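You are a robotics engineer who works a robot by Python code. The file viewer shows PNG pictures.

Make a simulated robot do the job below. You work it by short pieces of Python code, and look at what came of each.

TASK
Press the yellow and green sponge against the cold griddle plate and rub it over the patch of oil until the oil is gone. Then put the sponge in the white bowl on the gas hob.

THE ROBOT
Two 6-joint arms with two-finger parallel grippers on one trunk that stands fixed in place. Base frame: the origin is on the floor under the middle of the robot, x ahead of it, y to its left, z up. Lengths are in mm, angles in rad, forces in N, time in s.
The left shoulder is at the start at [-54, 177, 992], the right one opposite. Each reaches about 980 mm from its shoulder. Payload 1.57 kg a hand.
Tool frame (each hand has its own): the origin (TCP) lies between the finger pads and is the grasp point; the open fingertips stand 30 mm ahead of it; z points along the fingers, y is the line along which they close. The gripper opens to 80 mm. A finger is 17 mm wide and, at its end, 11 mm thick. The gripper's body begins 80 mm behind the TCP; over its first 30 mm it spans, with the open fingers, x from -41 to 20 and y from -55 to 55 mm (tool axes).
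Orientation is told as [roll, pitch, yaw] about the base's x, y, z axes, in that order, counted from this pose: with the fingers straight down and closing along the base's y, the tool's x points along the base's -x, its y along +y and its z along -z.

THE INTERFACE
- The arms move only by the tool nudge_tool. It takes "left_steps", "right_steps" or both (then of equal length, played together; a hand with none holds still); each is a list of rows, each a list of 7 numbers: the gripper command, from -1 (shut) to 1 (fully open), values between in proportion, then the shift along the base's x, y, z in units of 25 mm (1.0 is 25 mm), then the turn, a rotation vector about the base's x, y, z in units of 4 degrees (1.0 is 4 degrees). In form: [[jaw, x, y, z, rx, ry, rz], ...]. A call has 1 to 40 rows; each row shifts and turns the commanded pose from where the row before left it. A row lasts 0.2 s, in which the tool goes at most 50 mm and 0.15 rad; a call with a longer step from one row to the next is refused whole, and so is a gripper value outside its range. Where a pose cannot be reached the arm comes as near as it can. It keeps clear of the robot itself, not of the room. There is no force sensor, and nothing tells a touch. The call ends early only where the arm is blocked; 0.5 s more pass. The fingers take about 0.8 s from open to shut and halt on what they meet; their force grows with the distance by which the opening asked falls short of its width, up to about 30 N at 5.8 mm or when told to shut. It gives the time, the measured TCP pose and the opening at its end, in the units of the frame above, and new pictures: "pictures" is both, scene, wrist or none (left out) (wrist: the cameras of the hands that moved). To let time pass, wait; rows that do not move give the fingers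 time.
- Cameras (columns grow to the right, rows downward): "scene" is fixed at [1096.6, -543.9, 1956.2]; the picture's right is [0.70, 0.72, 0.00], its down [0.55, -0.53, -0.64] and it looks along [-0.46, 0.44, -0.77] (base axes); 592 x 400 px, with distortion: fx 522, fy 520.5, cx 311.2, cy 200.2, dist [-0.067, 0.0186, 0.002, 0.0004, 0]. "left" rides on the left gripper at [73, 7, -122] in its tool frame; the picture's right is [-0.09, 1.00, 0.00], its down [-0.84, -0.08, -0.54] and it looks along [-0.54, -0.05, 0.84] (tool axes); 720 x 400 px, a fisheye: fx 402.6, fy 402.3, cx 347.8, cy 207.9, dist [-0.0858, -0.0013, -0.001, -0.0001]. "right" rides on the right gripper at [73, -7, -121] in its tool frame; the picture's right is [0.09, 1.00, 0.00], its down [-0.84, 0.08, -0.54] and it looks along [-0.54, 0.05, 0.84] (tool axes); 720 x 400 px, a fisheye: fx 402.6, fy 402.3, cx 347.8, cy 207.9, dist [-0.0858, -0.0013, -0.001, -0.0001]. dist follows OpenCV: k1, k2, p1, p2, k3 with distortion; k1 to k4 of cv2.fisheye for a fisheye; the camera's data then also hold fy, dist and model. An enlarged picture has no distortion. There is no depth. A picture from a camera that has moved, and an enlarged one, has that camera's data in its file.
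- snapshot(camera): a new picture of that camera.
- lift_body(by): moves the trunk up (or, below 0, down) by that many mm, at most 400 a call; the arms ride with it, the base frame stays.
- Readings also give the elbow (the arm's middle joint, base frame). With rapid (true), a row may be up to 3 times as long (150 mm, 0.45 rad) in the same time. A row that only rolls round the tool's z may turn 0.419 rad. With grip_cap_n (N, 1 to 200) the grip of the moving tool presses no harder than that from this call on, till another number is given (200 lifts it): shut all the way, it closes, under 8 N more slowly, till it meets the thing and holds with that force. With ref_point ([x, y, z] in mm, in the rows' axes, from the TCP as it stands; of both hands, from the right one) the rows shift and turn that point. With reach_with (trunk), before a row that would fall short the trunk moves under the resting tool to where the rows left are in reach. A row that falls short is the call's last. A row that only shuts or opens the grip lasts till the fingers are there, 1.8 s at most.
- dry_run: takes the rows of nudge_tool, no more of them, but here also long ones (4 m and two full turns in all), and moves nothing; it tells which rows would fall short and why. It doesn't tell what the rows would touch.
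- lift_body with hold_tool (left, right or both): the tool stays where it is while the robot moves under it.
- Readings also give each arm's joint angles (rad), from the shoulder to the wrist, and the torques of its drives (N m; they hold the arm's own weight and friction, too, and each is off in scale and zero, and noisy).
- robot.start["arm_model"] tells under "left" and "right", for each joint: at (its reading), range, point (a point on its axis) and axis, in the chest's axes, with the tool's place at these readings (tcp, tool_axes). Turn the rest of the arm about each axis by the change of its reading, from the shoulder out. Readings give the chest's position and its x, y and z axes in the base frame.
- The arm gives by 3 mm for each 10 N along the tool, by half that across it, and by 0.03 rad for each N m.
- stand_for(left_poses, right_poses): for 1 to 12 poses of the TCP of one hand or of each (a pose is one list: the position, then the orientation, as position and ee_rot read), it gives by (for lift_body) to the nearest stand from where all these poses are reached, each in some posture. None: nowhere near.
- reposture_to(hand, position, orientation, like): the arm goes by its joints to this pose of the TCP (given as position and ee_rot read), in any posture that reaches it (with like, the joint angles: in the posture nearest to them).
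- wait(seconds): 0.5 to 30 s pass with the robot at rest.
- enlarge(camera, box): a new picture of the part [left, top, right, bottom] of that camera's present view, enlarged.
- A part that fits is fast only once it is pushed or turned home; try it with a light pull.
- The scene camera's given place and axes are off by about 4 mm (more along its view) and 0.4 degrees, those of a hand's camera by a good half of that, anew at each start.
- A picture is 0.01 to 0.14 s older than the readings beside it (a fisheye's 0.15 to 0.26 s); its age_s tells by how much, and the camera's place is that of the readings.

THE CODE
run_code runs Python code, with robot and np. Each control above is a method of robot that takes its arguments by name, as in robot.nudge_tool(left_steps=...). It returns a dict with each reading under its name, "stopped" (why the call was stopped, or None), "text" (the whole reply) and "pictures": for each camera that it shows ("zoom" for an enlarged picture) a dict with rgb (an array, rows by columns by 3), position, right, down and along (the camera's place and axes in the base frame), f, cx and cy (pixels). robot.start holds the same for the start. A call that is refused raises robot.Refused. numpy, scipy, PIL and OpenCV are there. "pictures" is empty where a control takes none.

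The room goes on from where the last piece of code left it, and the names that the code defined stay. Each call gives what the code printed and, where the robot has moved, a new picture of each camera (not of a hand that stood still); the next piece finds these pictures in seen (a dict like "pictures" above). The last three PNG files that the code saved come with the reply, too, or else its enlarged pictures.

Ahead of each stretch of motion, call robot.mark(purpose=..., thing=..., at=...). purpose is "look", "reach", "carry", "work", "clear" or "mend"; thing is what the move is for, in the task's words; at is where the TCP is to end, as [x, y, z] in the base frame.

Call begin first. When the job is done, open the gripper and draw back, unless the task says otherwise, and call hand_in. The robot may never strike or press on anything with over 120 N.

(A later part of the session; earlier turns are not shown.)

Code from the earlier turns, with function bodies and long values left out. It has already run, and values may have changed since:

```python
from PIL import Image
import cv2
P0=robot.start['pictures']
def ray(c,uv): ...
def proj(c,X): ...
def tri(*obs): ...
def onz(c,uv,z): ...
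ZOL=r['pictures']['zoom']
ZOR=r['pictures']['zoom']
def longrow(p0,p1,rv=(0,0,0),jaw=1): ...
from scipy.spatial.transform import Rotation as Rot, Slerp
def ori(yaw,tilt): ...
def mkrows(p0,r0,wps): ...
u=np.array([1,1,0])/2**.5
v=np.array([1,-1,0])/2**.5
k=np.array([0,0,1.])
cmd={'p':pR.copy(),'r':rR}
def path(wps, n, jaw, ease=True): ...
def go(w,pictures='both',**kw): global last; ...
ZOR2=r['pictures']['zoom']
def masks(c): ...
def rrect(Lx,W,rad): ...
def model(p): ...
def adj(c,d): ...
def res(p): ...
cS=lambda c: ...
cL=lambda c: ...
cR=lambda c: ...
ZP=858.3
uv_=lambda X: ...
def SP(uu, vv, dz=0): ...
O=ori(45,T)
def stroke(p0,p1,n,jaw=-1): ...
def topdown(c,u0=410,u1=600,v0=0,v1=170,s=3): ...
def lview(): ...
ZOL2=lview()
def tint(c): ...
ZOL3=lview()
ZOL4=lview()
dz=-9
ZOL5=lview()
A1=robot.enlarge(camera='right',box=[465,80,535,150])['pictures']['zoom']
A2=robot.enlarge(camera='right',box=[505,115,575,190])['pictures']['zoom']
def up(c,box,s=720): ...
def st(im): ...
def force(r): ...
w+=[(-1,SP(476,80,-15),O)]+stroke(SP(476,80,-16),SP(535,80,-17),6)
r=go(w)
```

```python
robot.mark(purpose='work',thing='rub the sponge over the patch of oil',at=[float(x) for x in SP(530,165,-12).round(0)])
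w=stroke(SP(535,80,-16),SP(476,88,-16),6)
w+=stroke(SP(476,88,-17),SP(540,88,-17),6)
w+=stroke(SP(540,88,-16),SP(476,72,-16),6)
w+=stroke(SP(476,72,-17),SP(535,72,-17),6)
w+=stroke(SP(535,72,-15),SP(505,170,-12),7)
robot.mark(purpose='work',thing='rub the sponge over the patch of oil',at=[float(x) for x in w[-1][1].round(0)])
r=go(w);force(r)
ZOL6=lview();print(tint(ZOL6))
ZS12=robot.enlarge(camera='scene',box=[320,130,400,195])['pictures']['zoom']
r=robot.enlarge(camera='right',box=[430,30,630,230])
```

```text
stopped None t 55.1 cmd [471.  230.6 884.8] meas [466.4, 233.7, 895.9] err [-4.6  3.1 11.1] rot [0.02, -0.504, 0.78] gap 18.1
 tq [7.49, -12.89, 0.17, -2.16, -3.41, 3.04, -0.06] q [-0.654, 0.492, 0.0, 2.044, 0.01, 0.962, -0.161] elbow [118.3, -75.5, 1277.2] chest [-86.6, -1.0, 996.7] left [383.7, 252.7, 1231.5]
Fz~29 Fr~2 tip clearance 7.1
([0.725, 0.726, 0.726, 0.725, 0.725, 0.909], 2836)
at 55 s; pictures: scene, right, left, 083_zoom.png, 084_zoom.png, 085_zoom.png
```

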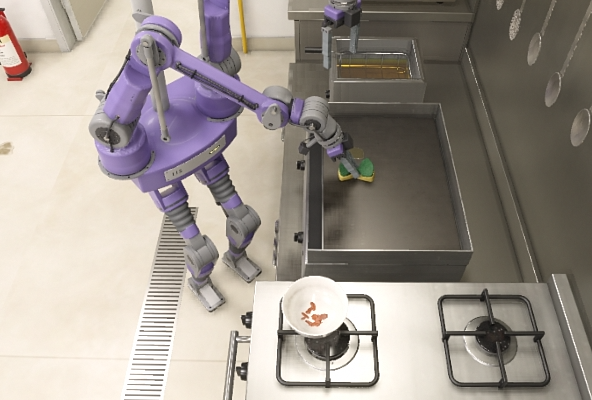

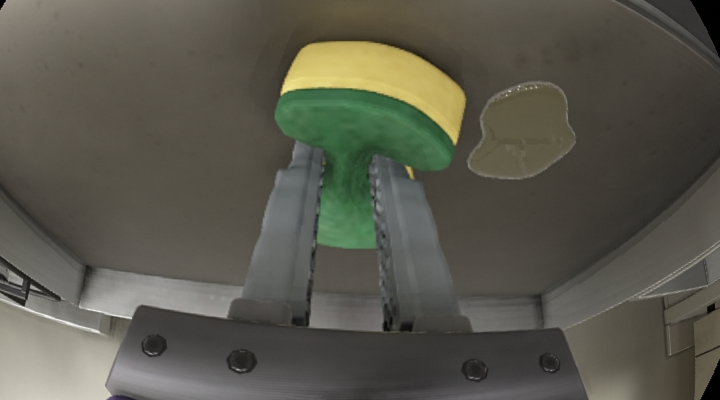

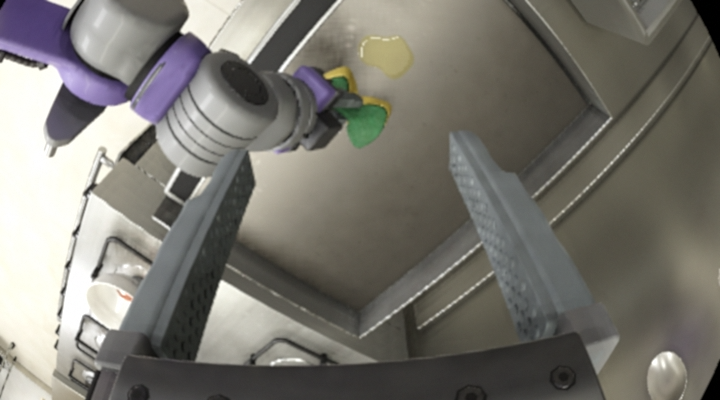

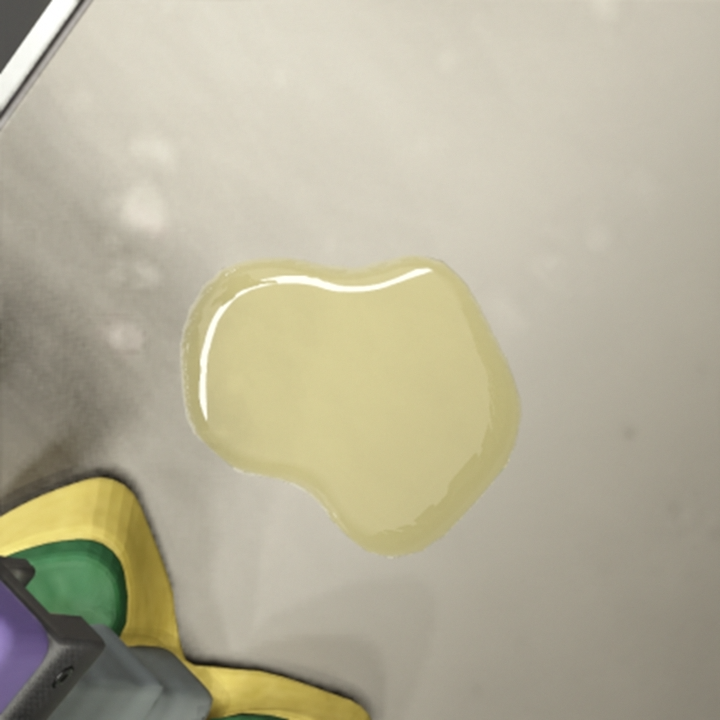

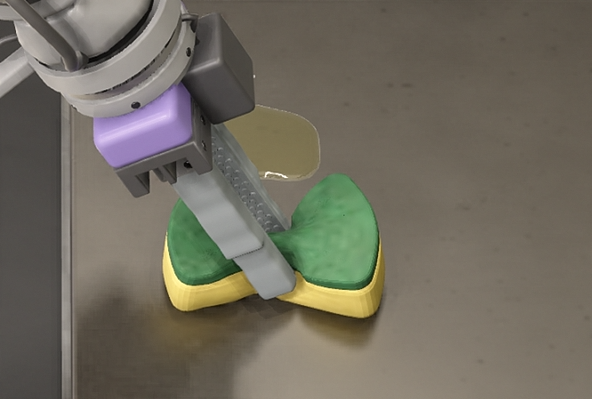

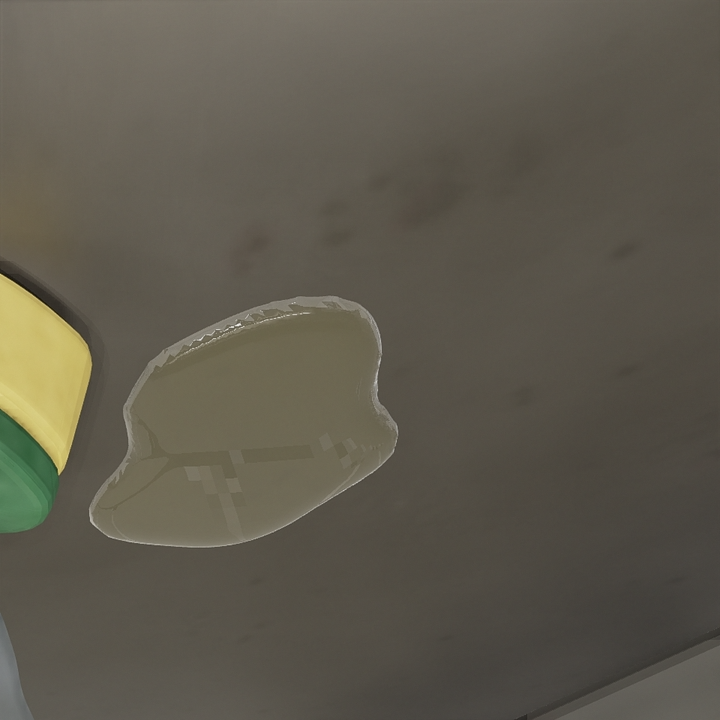

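```python
Lw=robot.enlarge(camera='left',box=[300,0,500,170])['pictures']['zoom']
t0=topdown(cL(P0['left']),410,620,-30,190,3);t1=topdown(cL(Lw),410,620,-30,190,3)
def hp(t):
    t=t.astype(np.float32);return np.clip(128+6*(cv2.GaussianBlur(t,(0,0),1.5)-cv2.GaussianBlur(t,(0,0),14)),0,255).astype(np.uint8)
Image.fromarray(np.hstack([hp(t0),hp(t1),t1])).save('/workdir/runs/start0/hp.png')
for nm,c in [('start',ZOL),('6 strokes',ZOL2),('circles',ZOL3),('23N',ZOL4),('29N',ZOL5),('43N',ZOL6)]:
    im=c['rgb'].astype(float);core=im[370:430,380:440].reshape(-1,3).mean(0);bg=(im[120:180,480:540].reshape(-1,3).mean(0)+im[370:430,580:640].reshape(-1,3).mean(0))/2
    print(nm,core.round(1),bg.round(1),(core/bg).round(3))
```

```text
start [201.8 195.3 147.1] [190.  184.4 168.5] [1.062 1.059 0.873]
6 strokes [210.2 200.9 149.7] [195.2 189.5 173.4] [1.077 1.06  0.863]
circles [210.5 201.3 150.4] [195.1 189.5 173.5] [1.079 1.062 0.867]
23N [228.5 218.4 162.8] [212.4 206.3 188.9] [1.076 1.058 0.862]
29N [213.1 203.2 150.7] [198.6 192.7 176.1] [1.074 1.054 0.856]
43N [207.6 198.1 147. ] [193.1 187.4 171.4] [1.075 1.057 0.858]
at 55 s; pictures: hp.png
```

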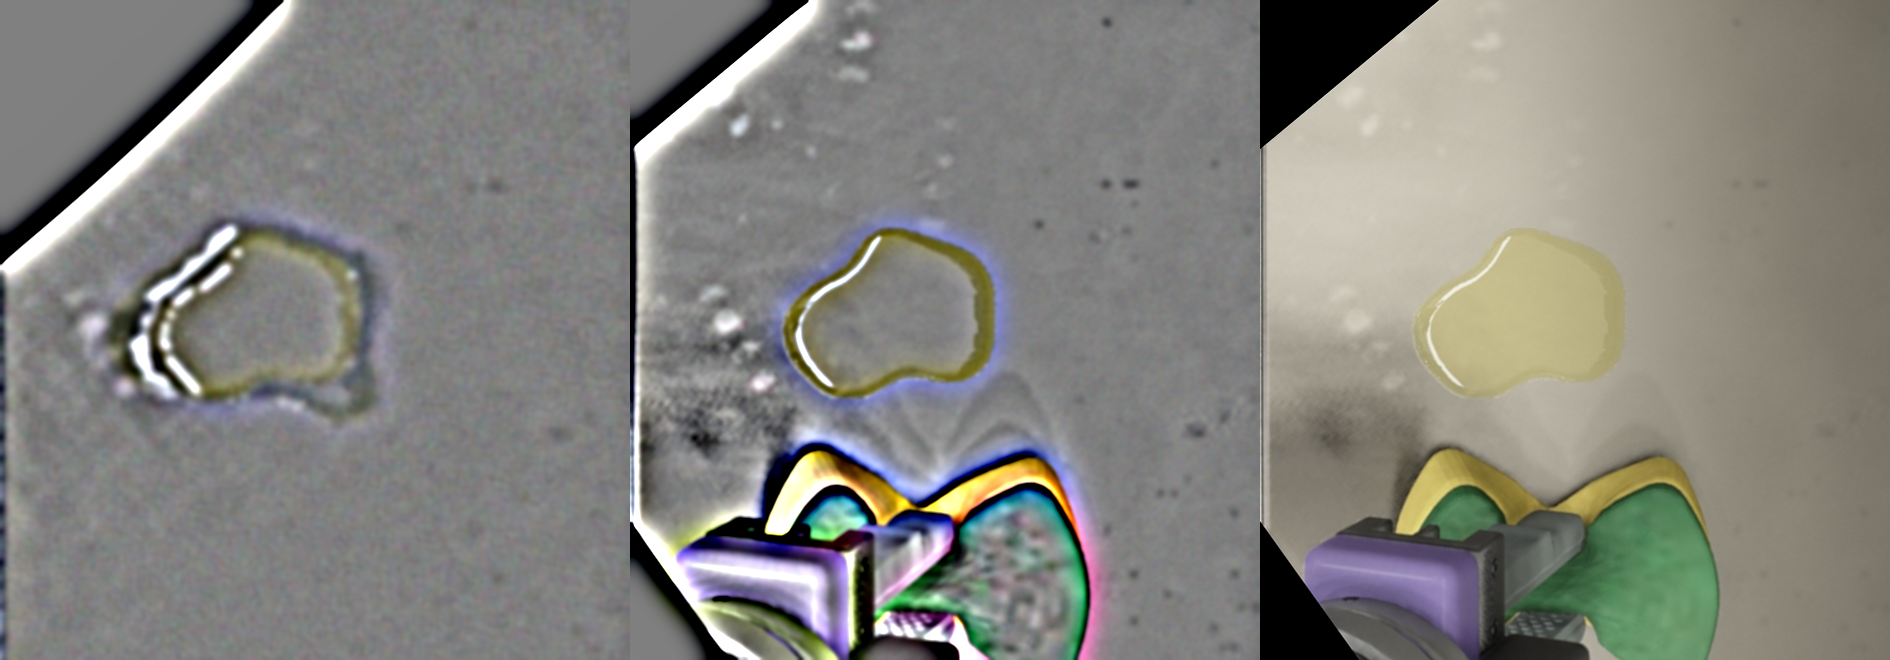

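```python
robot.mark(purpose='work',thing='let the sponge expand on the patch of oil',at=[float(x) for x in SP(495,80,3).round(0)])
w=path([(SP(502,150,0),O),(SP(497,110,3),O),(SP(495,80,3),O)],7,-1)
w+=[(0.9,SP(495,80,3),O)]
r=go(w)
r=robot.wait(seconds=3)
ZS13=robot.enlarge(camera='scene',box=[320,120,400,185])['pictures']['zoom']
ZR13=robot.enlarge(camera='right',box=[230,0,490,260])['pictures']['zoom']
```

```text
stopped None t 57.2 cmd [400.3 287.1 899.8] meas [400.6, 286.3, 899.9] err [ 0.3 -0.8  0.1] rot [-0.006, -0.492, 0.79] gap 75.5
 tq [-2.47, -16.72, 0.17, -9.96, 0.17, -0.37, 0.07] q [-0.824, 0.468, 0.0, 2.072, -0.133, 0.984, 0.047] elbow [92.3, -62.3, 1281.8] chest [-84.4, -0.9, 997.7] left [386.8, 251.4, 1230.3]
at 60 s; pictures: scene, right, 090_zoom.png, 091_zoom.png
```

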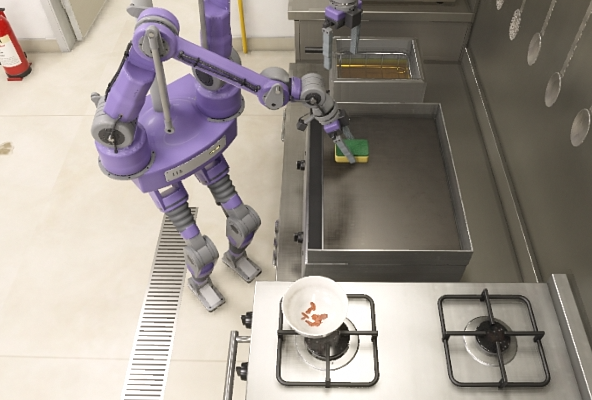

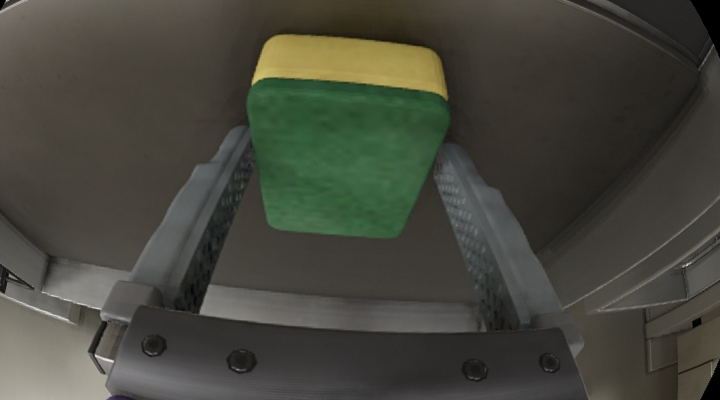

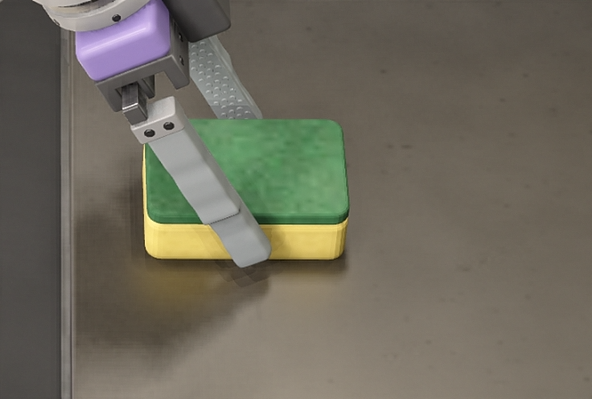

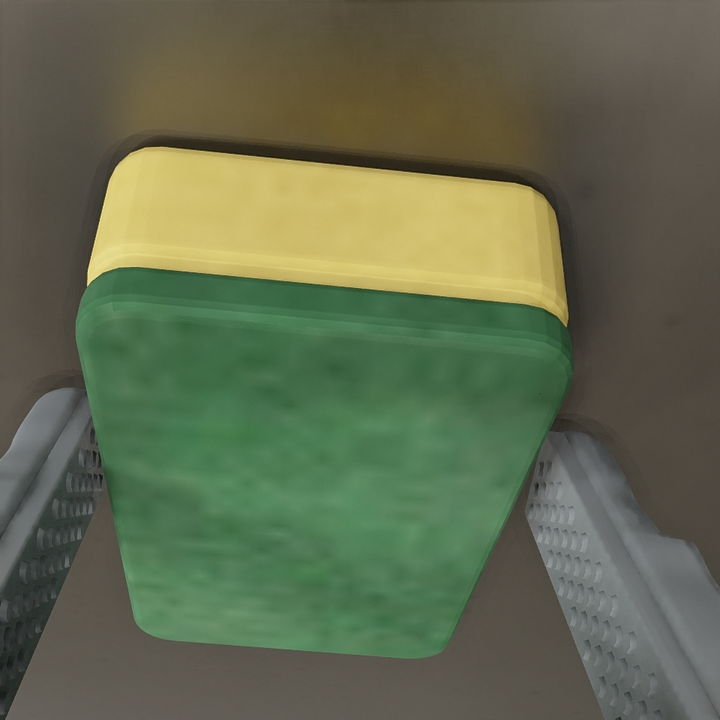

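```python
J=0.25
robot.mark(purpose='work',thing='rub the sponge over the patch of oil',at=[float(x) for x in SP(495,165,1).round(0)])
w=[(J,SP(495,80,3),O),(J,SP(495,80,2),O),(J,SP(495,80,1),O)]
w+=stroke(SP(495,80,0.5),SP(495,50,0.5),6,J)+stroke(SP(495,50,0.5),SP(495,165,0.5),16,J)
r=go(w);force(r)
ZOL7=lview();print(tint(ZOL7))
ZS14=robot.enlarge(camera='scene',box=[320,130,400,195])['pictures']['zoom']
```

```text
stopped None t 66.0 cmd [460.4 227.  897.3] meas [459.5, 227.4, 899.7] err [-0.9  0.4  2.4] rot [-0.001, -0.489, 0.791] gap 50.7
 tq [-1.69, -17.31, 0.16, -9.12, -0.11, -0.26, 0.11] q [-0.665, 0.468, 0.0, 2.047, -0.023, 0.972, -0.143] elbow [109.6, -77.1, 1278.0] chest [-84.5, -0.8, 997.7] left [386.7, 251.4, 1229.9]
Fz~4 Fr~0 tip clearance 10.9
([0.729, 0.729, 0.729, 0.73, 0.728, 0.911], 2835)
at 66 s; pictures: scene, right, 094_zoom.png, 095_zoom.png
```

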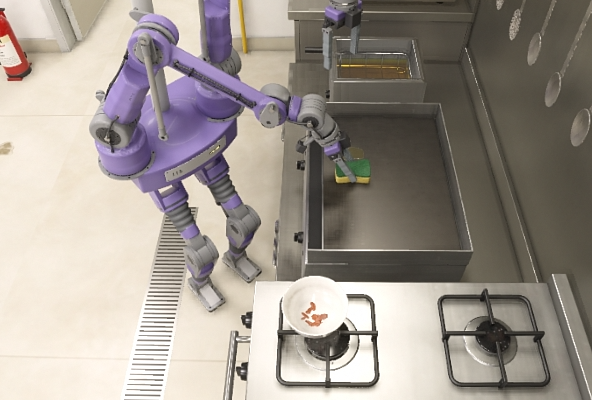

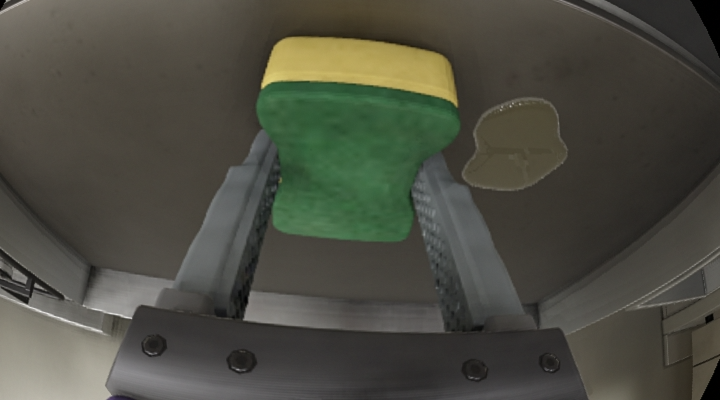

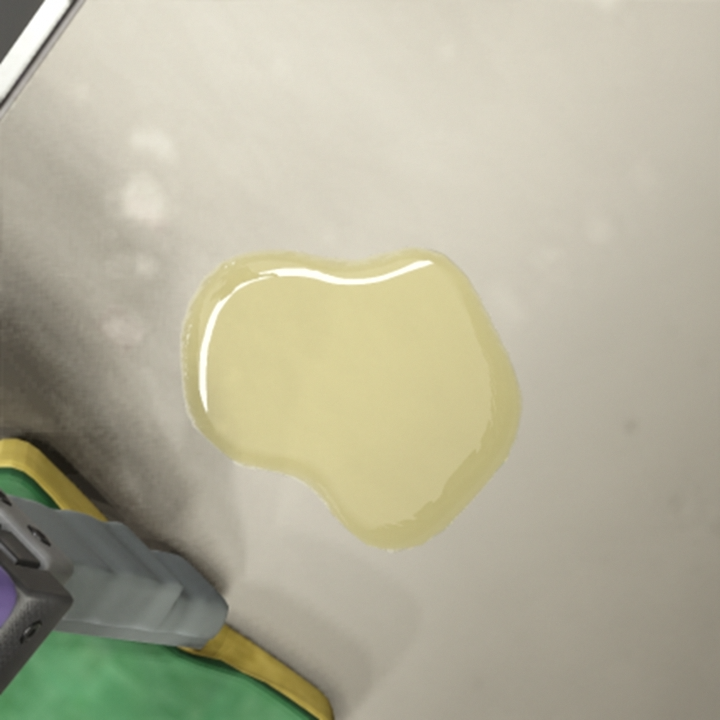

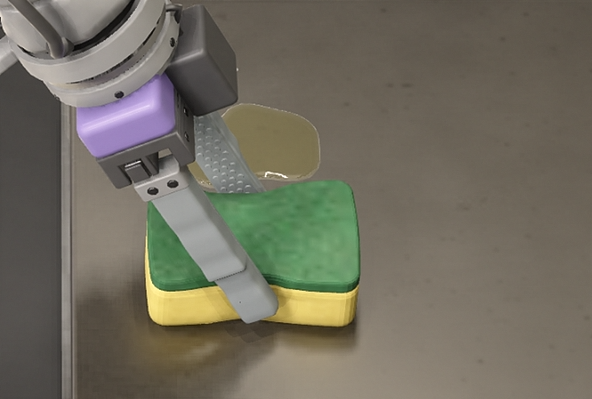

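```python
def ax(t): return np.sin(np.radians(t))*u-np.cos(np.radians(t))*k
def PP(uu,vv,z,t,roll=0): # pose with the pinch point at (uu,vv,z)
    return uu*u+vv*v+z*k-19*ax(t), Rot.from_rotvec(ax(t)*np.radians(roll))*ori(45,t)
def flip(sg):
    w1=[(0.85,*PP(495,165,882,28))]+[(0.85,*PP(495,165,882-4*s_,28+22*s_)) for s_ in (0.2,0.5,0.8,1)]+[(0,*PP(495,165,878,50))]
    w2=[(0,*PP(uu,165,z,t)) for uu,z,t in [(496,886,50),(503,903,53),(518,922,58),(533,933,63),(540,936,66)]]
    w2+=[(0,*PP(540,165,936,66,sg*r_)) for r_ in (12,33,56,79,102,125,148,168,180)]
    w2+=[(0,*PP(540,165,z,68,sg*180)) for z in (928,916,909)]
    return w1,w2
for sg in (1,-1):
    w1,w2=flip(sg)
    print(sg,robot.dry_run(right_steps=mkrows(cmd['p'],cmd['r'],w1+w2))['text'])
# front lip of the griddle: lines parallel to v
Lf=robot.enlarge(camera='left',box=[190,0,350,160])['pictures']['zoom']
Sf=robot.enlarge(camera='scene',box=[285,140,345,200])['pictures']['zoom']
```

```text
1 every row is in reach
-1 right hand would fall short: row 19, 20, 21, 22, 23 (row 19: joint 6 at its end (1 is at the shoulder); short by 2.0 mm and 0.297 rad; another posture of the arm reaches the last pose; with reach_with the robot looks for a place from which the rows are in reach)
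at 66 s; pictures: scene, 099_zoom.png, 100_zoom.png
```

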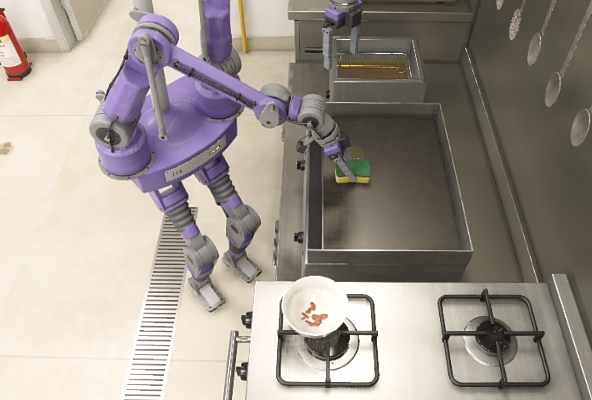

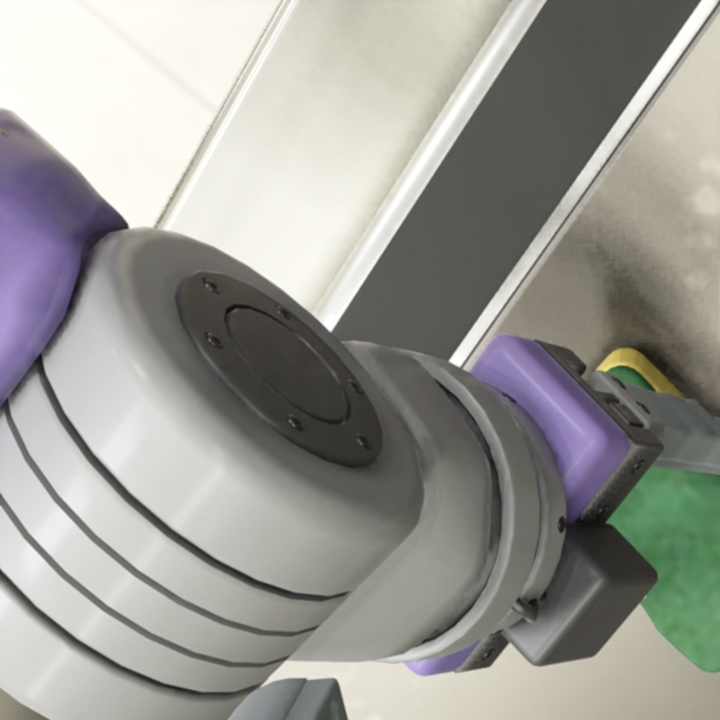

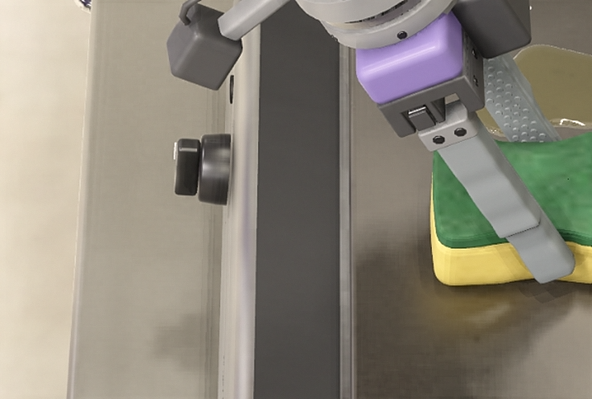

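```python
def line_uz(*obs):
    A=[];b=[]
    for c,p in obs:
        o,d=ray(c,p);o2=np.array([o@u,o[2]]);d2=np.array([d@u,d[2]]);n=np.array([-d2[1],d2[0]]);n/=np.linalg.norm(n);A.append(n);b.append(n@o2)
    return np.linalg.lstsq(np.array(A),np.array(b),rcond=None)[0].round(1)
lip=line_uz((cS(Sf),(257,250)),(cL(Lf),(440,168)),(cR(ZOR2),(400,65)));print('outer lip',lip)
print('inner',line_uz((cS(Sf),(339,250)),(cL(Lf),(575,180)),(cR(ZOR2),(350,322))))
assert lip[1]<878
w1,w2=flip(1)
robot.mark(purpose='mend',thing='grip the sponge from a flatter angle to turn it over',at=[float(x) for x in w1[-1][1].round(0)])
r=go(w1,pictures='scene')
robot.mark(purpose='work',thing='turn the sponge green side down',at=[float(x) for x in w2[-1][1].round(0)])
r=go(w2);P15=r['pictures']
ZS15=robot.enlarge(camera='scene',box=[320,120,420,205])['pictures']['zoom']
```

```text
outer lip [371.7 847.4]
inner [407.  852.1]
stopped None t 69.0 cmd [456.4 223.1 890.2] meas [455.9, 221.8, 891.3] err [-0.5 -1.3  1.1] rot [0.004, -0.875, 0.78] gap 42.0
 tq [-2.21, -14.94, 0.21, -7.84, 0.17, -0.24, 0.12] q [-0.634, 0.424, 0.0, 2.327, 0.115, 0.595, -0.257] elbow [104.8, -91.5, 1286.6] chest [-84.5, -0.8, 997.7] left [386.7, 251.5, 1229.9]
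stopped None t 72.7 cmd [486.1 252.7 916.1] meas [485.4, 252.4, 916.8] err [-0.7 -0.3  0.7] rot [0.001, 1.189, -2.353] gap 41.7
 tq [-2.43, -17.17, 0.14, -7.9, 0.19, -0.83, 0.11] q [-0.63, 0.522, 0.0, 2.41, 0.4, 0.304, 2.62] elbow [122.8, -76.0, 1267.5] chest [-84.3, -0.7, 997.7] left [386.9, 251.6, 1229.8]
at 73 s; pictures: scene, right, 104_zoom.png
```

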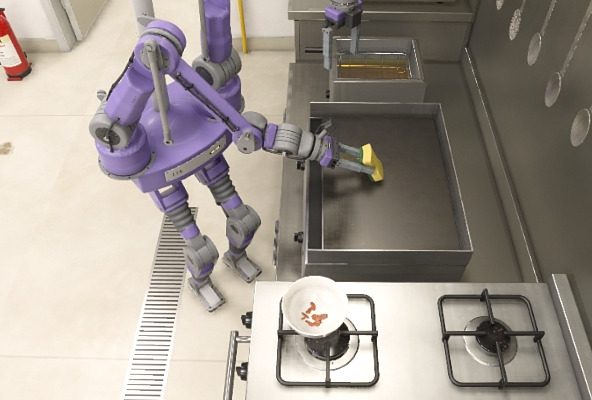

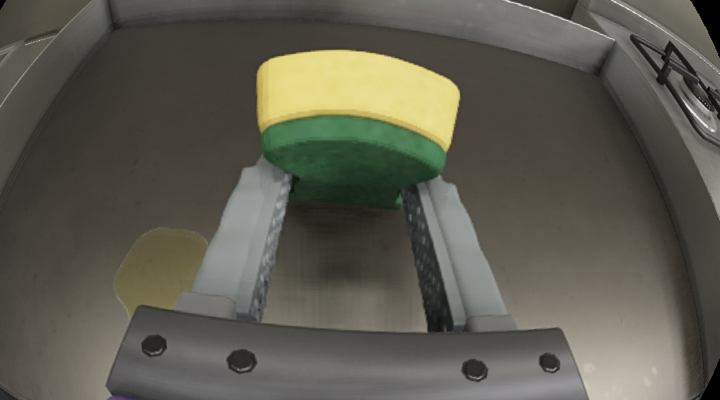

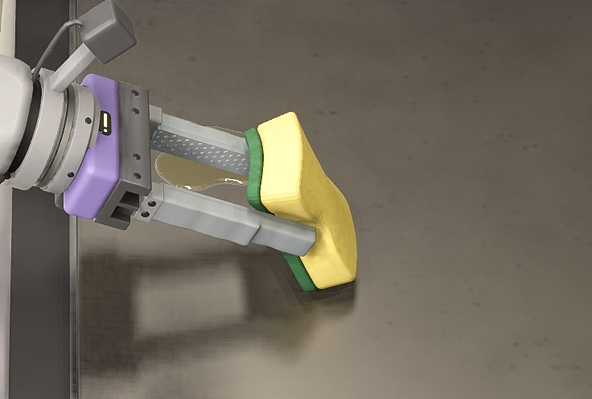

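```python
w=[(0,*PP(546,165,906,68,180)),(0,*PP(540,165,902,68,180)),(0,*PP(531,165,896,68,180)),(0.1,*PP(524,165,888,68,180)),(0.3,*PP(520,165,884,68,180)),(1,*PP(520,165,884,68,180))]
w2=[(1,*PP(uu,165,z,t,180)) for uu,z,t in [(519,893,68),(514,915,63),(507,938,56),(500,952,49)]]
w2+=[(1,*PP(500,165,952,49,r_)) for r_ in (168,148,125,102,79,56,33,12,0)]
w2+=[(1,*PP(uu,165,z,t)) for uu,z,t in [(498,948,43),(497,938,35),(497,928,28)]]
print(robot.dry_run(right_steps=mkrows(cmd['p'],cmd['r'],w+w2))['text'])
robot.mark(purpose='work',thing='lay the sponge green side down',at=[float(x) for x in w[-1][1].round(0)])
r=go(w,pictures='both')
ZS16=robot.enlarge(camera='scene',box=[320,120,420,205])['pictures']['zoom']
```

```text
every row is in reach
stopped None t 74.3 cmd [471.9 238.6 891.1] meas [471.0, 239.0, 890.9] err [-0.9  0.4 -0.2] rot [0.007, 1.191, -2.351] gap 79.5
 tq [-2.45, -15.73, 0.25, -7.36, 0.18, -0.71, 0.15] q [-0.621, 0.557, 0.0, 2.52, 0.428, 0.304, 2.59] elbow [132.4, -69.8, 1259.1] chest [-84.5, -0.9, 997.7] left [386.6, 251.4, 1230.0]
at 74 s; pictures: scene, right, 108_zoom.png
```

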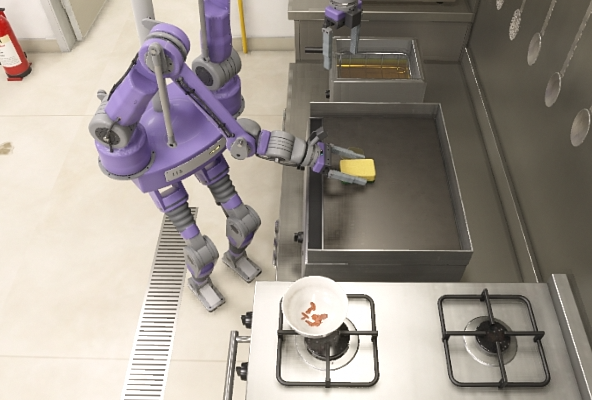

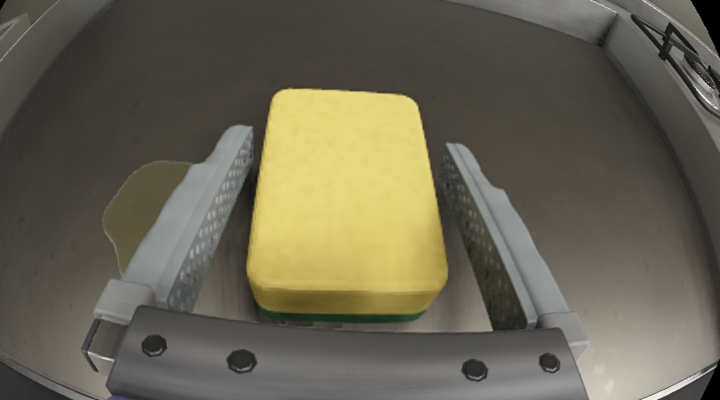

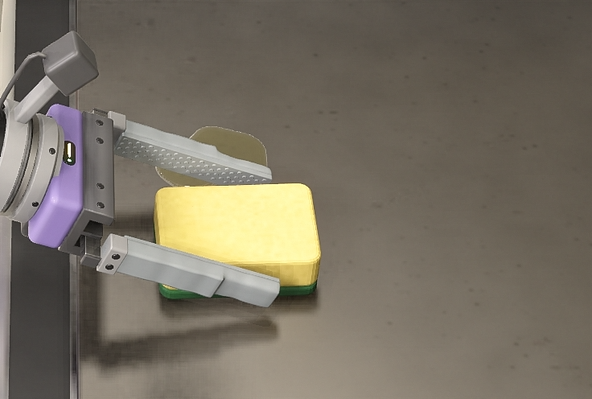

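```python
c=cR(r['pictures']['right'])
q1=np.array([onz(c,p,ZP+32) for p in [(272,87),(418,95),(451,293),(244,289)]]);print([uv_(x) for x in q1],uv_(q1.mean(0)))
q2=np.array([onz(cS(ZS16),p,ZP+32) for p in [(153,187),(310,183),(322,262),(158,268)]]);print([uv_(x) for x in q2],uv_(q2.mean(0)))
su,sv=uv_((q1.mean(0)+q2.mean(0))/2);print(su,sv)
w2=[(1,*PP(uu,165,z,t,180)) for uu,z,t in [(519,893,68),(516,915,63),(512,938,56),(su,952,49)]]
w2+=[(1,*PP(su,165,952,49,r_)) for r_ in (168,148,125,102,79,56,33,12,0)]
w2+=[(1,*PP(su,vv,z,t)) for vv,z,t in [(165,948,43),((165+sv)/2,938,35),(sv,922,29),(sv,905,28),(sv,893,28),(sv,888,28)]]
robot.mark(purpose='reach',thing='yellow and green sponge',at=[float(x) for x in w2[-1][1].round(0)])
r=go(w2);P17=r['pictures']
ZS17=robot.enlarge(camera='scene',box=[320,130,400,195])['pictures']['zoom']
```

```text
[(558.3, 128.9), (561.9, 196.6), (463.7, 199.8), (460.5, 134.7)] (511.1, 165.0)
[(457.7, 132.7), (553.2, 128.3), (556.2, 193.0), (459.2, 199.0)] (506.6, 163.3)
508.8 164.1
stopped None t 78.5 cmd [469.5 237.4 904.8] meas [469.8, 235.4, 905.0] err [ 0.3 -2.   0.2] rot [0.0, -0.485, 0.787] gap 79.5
 tq [-3.08, -17.64, 0.12, -9.94, 0.11, -0.48, 0.14] q [-0.667, 0.494, 0.0, 2.005, -0.026, 0.977, -0.136] elbow [115.1, -75.5, 1274.0] chest [-84.4, -0.8, 997.8] left [386.8, 251.4, 1229.9]
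at 78 s; pictures: scene, right, 111_zoom.png
```

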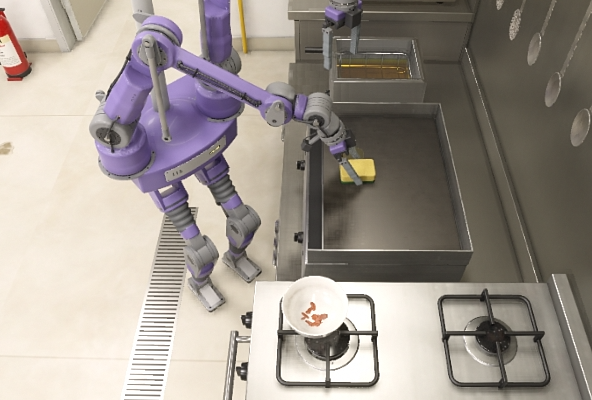

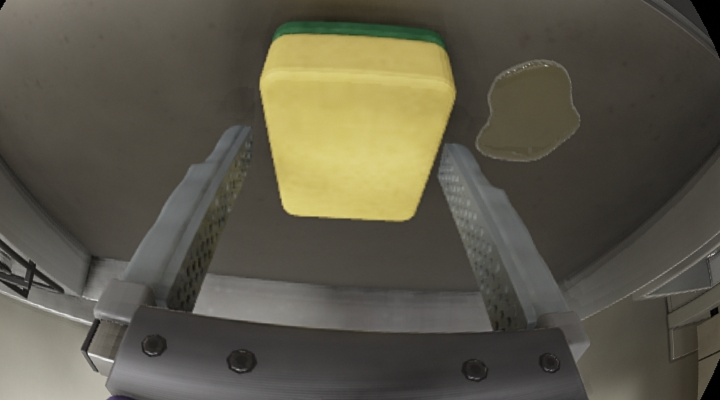

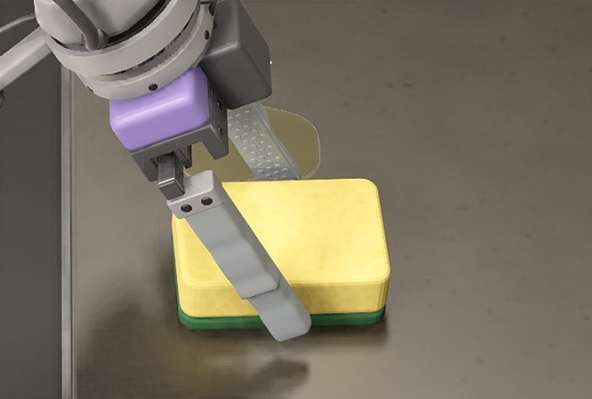

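```python
robot.mark(purpose='work',thing='rub the sponge over the patch of oil',at=[float(x) for x in SP(500,172,-6).round(0)])
w=[(-1,SP(su,sv,8),O),(-1,SP(su,sv-2,2),O),(-1,SP(su-2,sv-8,-5),O)]
pts=[SP(su-2,sv-8,-6),SP(495,35,-6),SP(485,125,-6),SP(505,35,-6),SP(500,172,-6)]
for p0,p1 in zip(pts[:-1],pts[1:]): w+=stroke(p0,p1,6 if np.linalg.norm(p1-p0)>110 else 4)
r=go(w);force(r)
ZOL8=lview();print(tint(ZOL8))
ZS18=robot.enlarge(camera='scene',box=[320,130,400,195])['pictures']['zoom']
```

```text
stopped None t 85.3 cmd [468.9 225.6 890.8] meas [465.3, 229.1, 900.1] err [-3.6  3.5  9.3] rot [0.013, -0.497, 0.782] gap 17.2
 tq [3.7, -14.03, 0.19, -5.23, -2.07, 1.27, 0.04] q [-0.654, 0.48, 0.0, 2.039, 0.0, 0.97, -0.157] elbow [113.1, -77.6, 1277.8] chest [-85.4, -0.8, 997.5] left [384.1, 252.7, 1230.7]
Fz~19 Fr~-1 tip clearance 11.3
([0.725, 0.725, 0.725, 0.725, 0.724, 0.908], 2826)
at 85 s; pictures: scene, right, 114_zoom.png, 115_zoom.png
```

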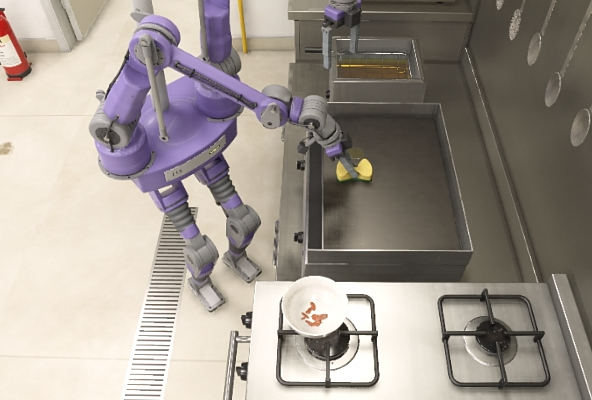

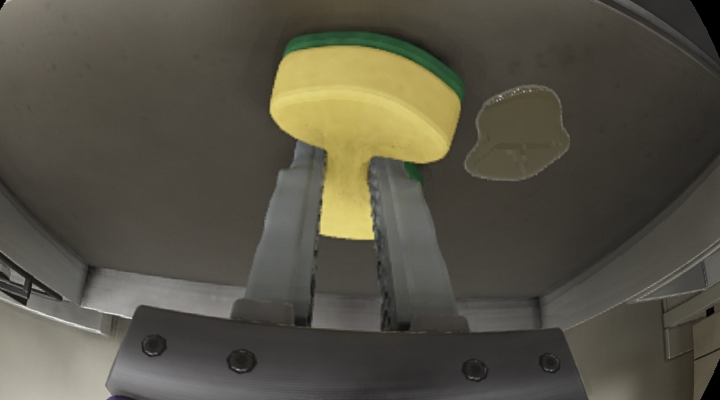

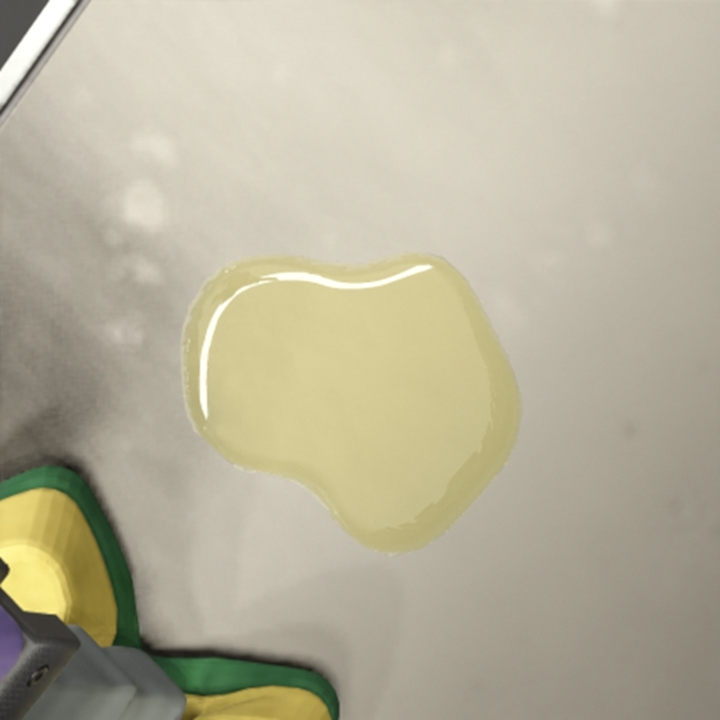

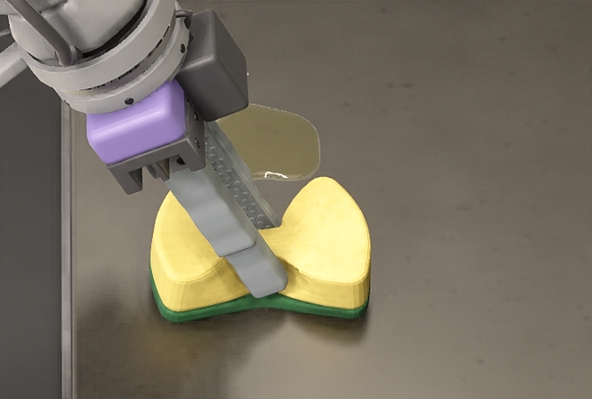

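```python
robot.mark(purpose='work',thing='rub the sponge over the patch of oil',at=[float(x) for x in SP(540,80,-24).round(0)])
w=[(-1,SP(498,155,-8),O),(-1,SP(496,120,-9),O)]
for i in range(1,26):
    w.append((-1,SP(495,80+44*np.cos(i*np.pi/3+0.35),-9),O))
w+=[(-1,SP(480,80,-10),O),(-1,SP(473,80,-13),O),(-1,SP(478,80,-19),O)]+stroke(SP(478,80,-23),SP(540,80,-24),6)
print(len(w))
r=go(w);force(r)
ZS19=robot.enlarge(camera='scene',box=[320,120,400,185])['pictures']['zoom']
ZR19=robot.enlarge(camera='right',box=[260,0,450,120])['pictures']['zoom']
```

```text
36
stopped stopped in row 34 (right hand): the arm was blocked; the commanded pose is now the measured one t 92.5 cmd [432.1 319.  872.8] meas [402.0, 287.4, 897.8] err [-30.1 -31.6  25. ] rot [-0.031, -0.493, 0.795] gap 17.4
 tq [-2.24, -12.95, 0.18, -6.24, 0.63, 0.68, 0.08] q [-0.827, 0.476, 0.0, 2.075, -0.162, 0.984, 0.065] elbow [94.6, -60.5, 1278.1] chest [-85.6, -1.1, 996.7] left [384.6, 251.5, 1229.7]
Fz~19 Fr~-5 tip clearance 9.0
at 93 s; pictures: scene, right, 118_zoom.png, 119_zoom.png
```

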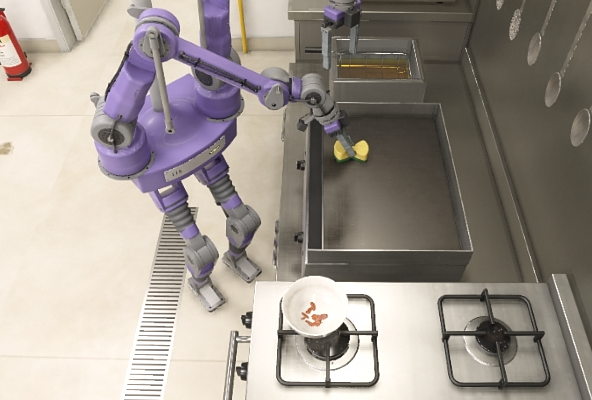

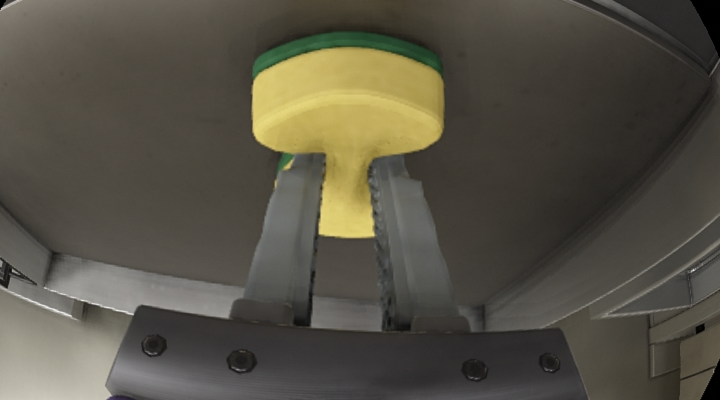

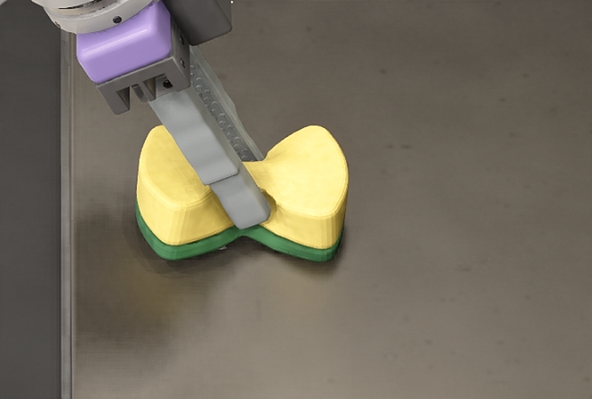

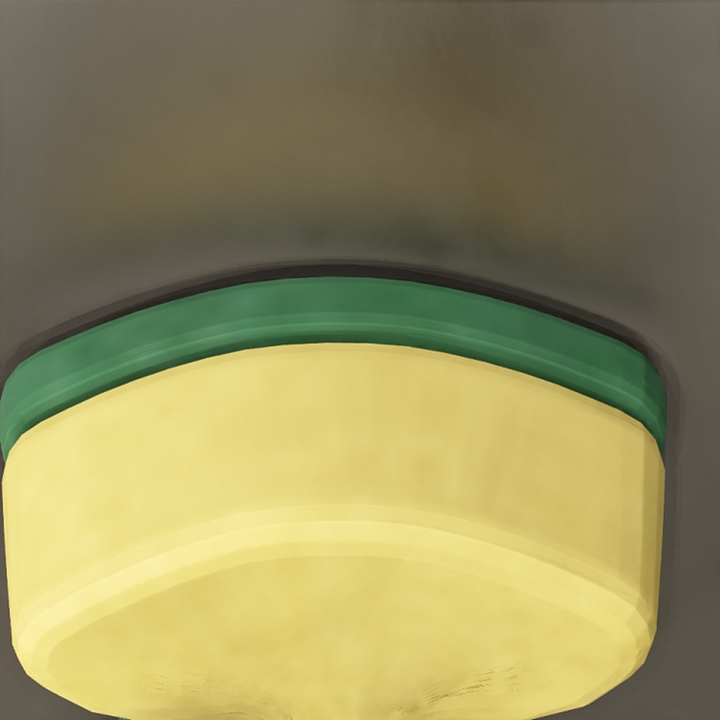

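```python
print(last['text'][:400])
cmd['p']=np.array(last['right_position']);cmd['r']=Rot.from_euler('xyz',last['right_ee_rot'])
robot.mark(purpose='work',thing='take the sponge off the patch of oil',at=[float(x) for x in SP(505,175,22).round(0)])
w=path([(SP(497,95,10),O),(SP(500,135,18),O),(SP(505,175,22),O)],7,-1)
r=go(w);force(r)
ZOL9=lview();print(tint(ZOL9))
ZS20=robot.enlarge(camera='scene',box=[320,125,400,195])['pictures']['zoom']
```

```text
t: 92.5
left_position: [384.6, 251.5, 1229.7]
left_ee_rot: [0.001, -0.002, 0.002]
left_finger_gap: 79.9
left_joint angles: [0.202, 0.037, 0.0, 0.995, 0.028, 1.431, -0.202]
left_joint torques: [-0.9, -13.53, -1.01, -10.1, -0.06, 0.11, 0.11]
left_elbow: [7.0, 178.2, 1330.7]
right_position: [402.0, 287.4, 897.8]
right_ee_rot: [-0.031, -0.493, 0.795]
right_finger_gap: 17.4
right_joint angles: [-0.827,
stopped None t 94.8 cmd [474.5 227.  918.8] meas [476.2, 227.7, 914.3] err [ 1.7  0.7 -4.5] rot [0.011, -0.49, 0.785] gap 7.6
 tq [-1.71, -17.35, 0.04, -8.62, -0.16, -0.09, 0.06] q [-0.642, 0.478, 0.0, 1.977, 0.007, 0.974, -0.173] elbow [115.2, -84.9, 1275.3] chest [-85.1, -0.8, 997.1] left [384.7, 251.7, 1229.3]
Fz~5 Fr~1 tip clearance 25.5
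([0.724, 0.722, 0.722, 0.724, 0.721, 0.909], 2831)
at 95 s; pictures: scene, right, 122_zoom.png, 123_zoom.png
```

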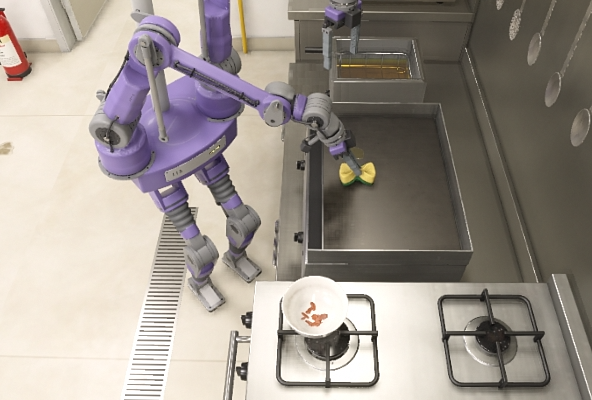

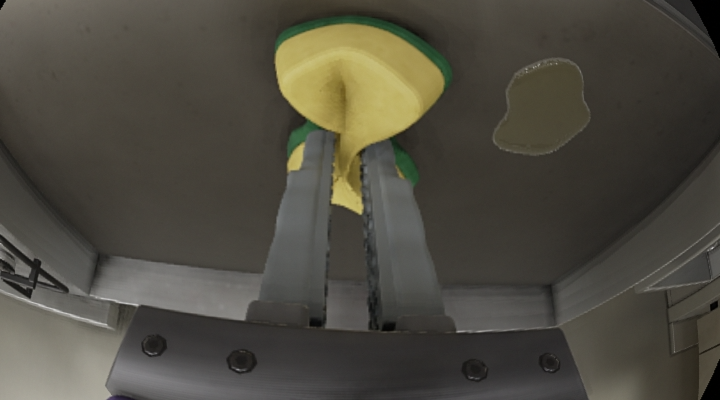

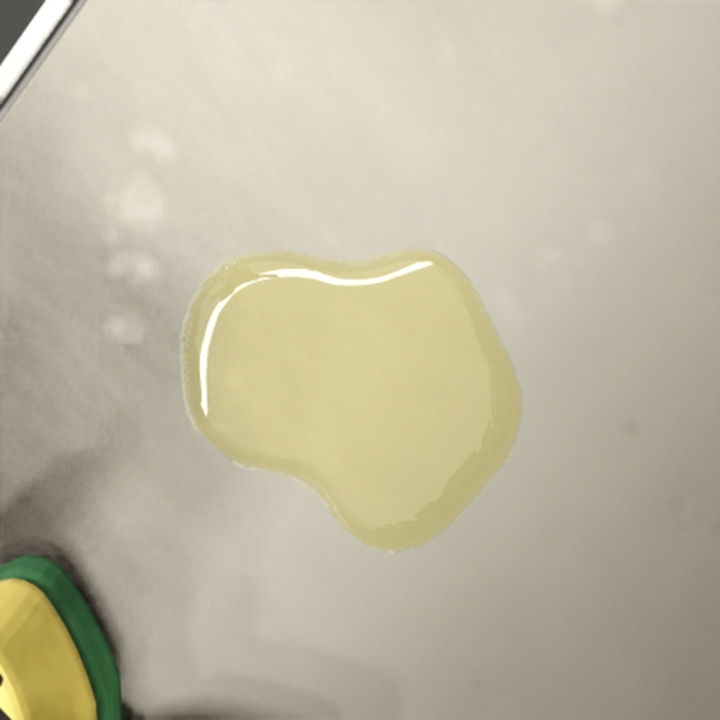

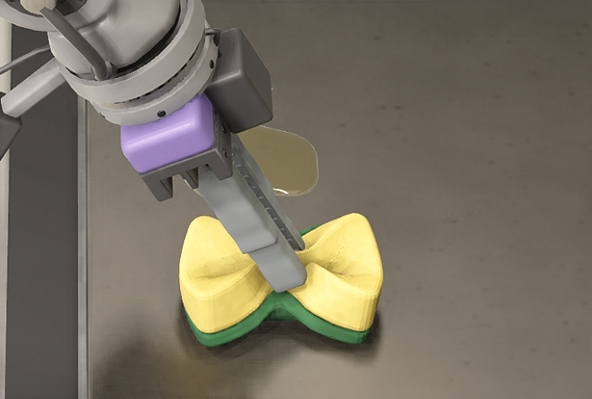

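```python
robot.mark(purpose='mend',thing='grip the slipped sponge anew',at=[float(x) for x in cmd['p'].round(0)])
r=go([(1,cmd['p'].copy(),O)])
ZS21=robot.enlarge(camera='scene',box=[320,130,400,195])['pictures']['zoom']
ZR21=robot.enlarge(camera='right',box=[230,0,490,260])['pictures']['zoom']
```

```text
stopped None t 95.7 cmd [474.5 227.  918.8] meas [478.9, 226.3, 912.3] err [ 4.4 -0.7 -6.5] rot [0.003, -0.485, 0.789] gap 79.9
 tq [-2.67, -17.94, 0.25, -9.97, 0.19, -0.45, 0.13] q [-0.644, 0.483, 0.0, 1.979, -0.003, 0.977, -0.171] elbow [114.6, -81.5, 1274.4] chest [-83.9, -0.1, 997.3] left [386.4, 252.4, 1229.4]
at 96 s; pictures: scene, right, 126_zoom.png, 127_zoom.png
```

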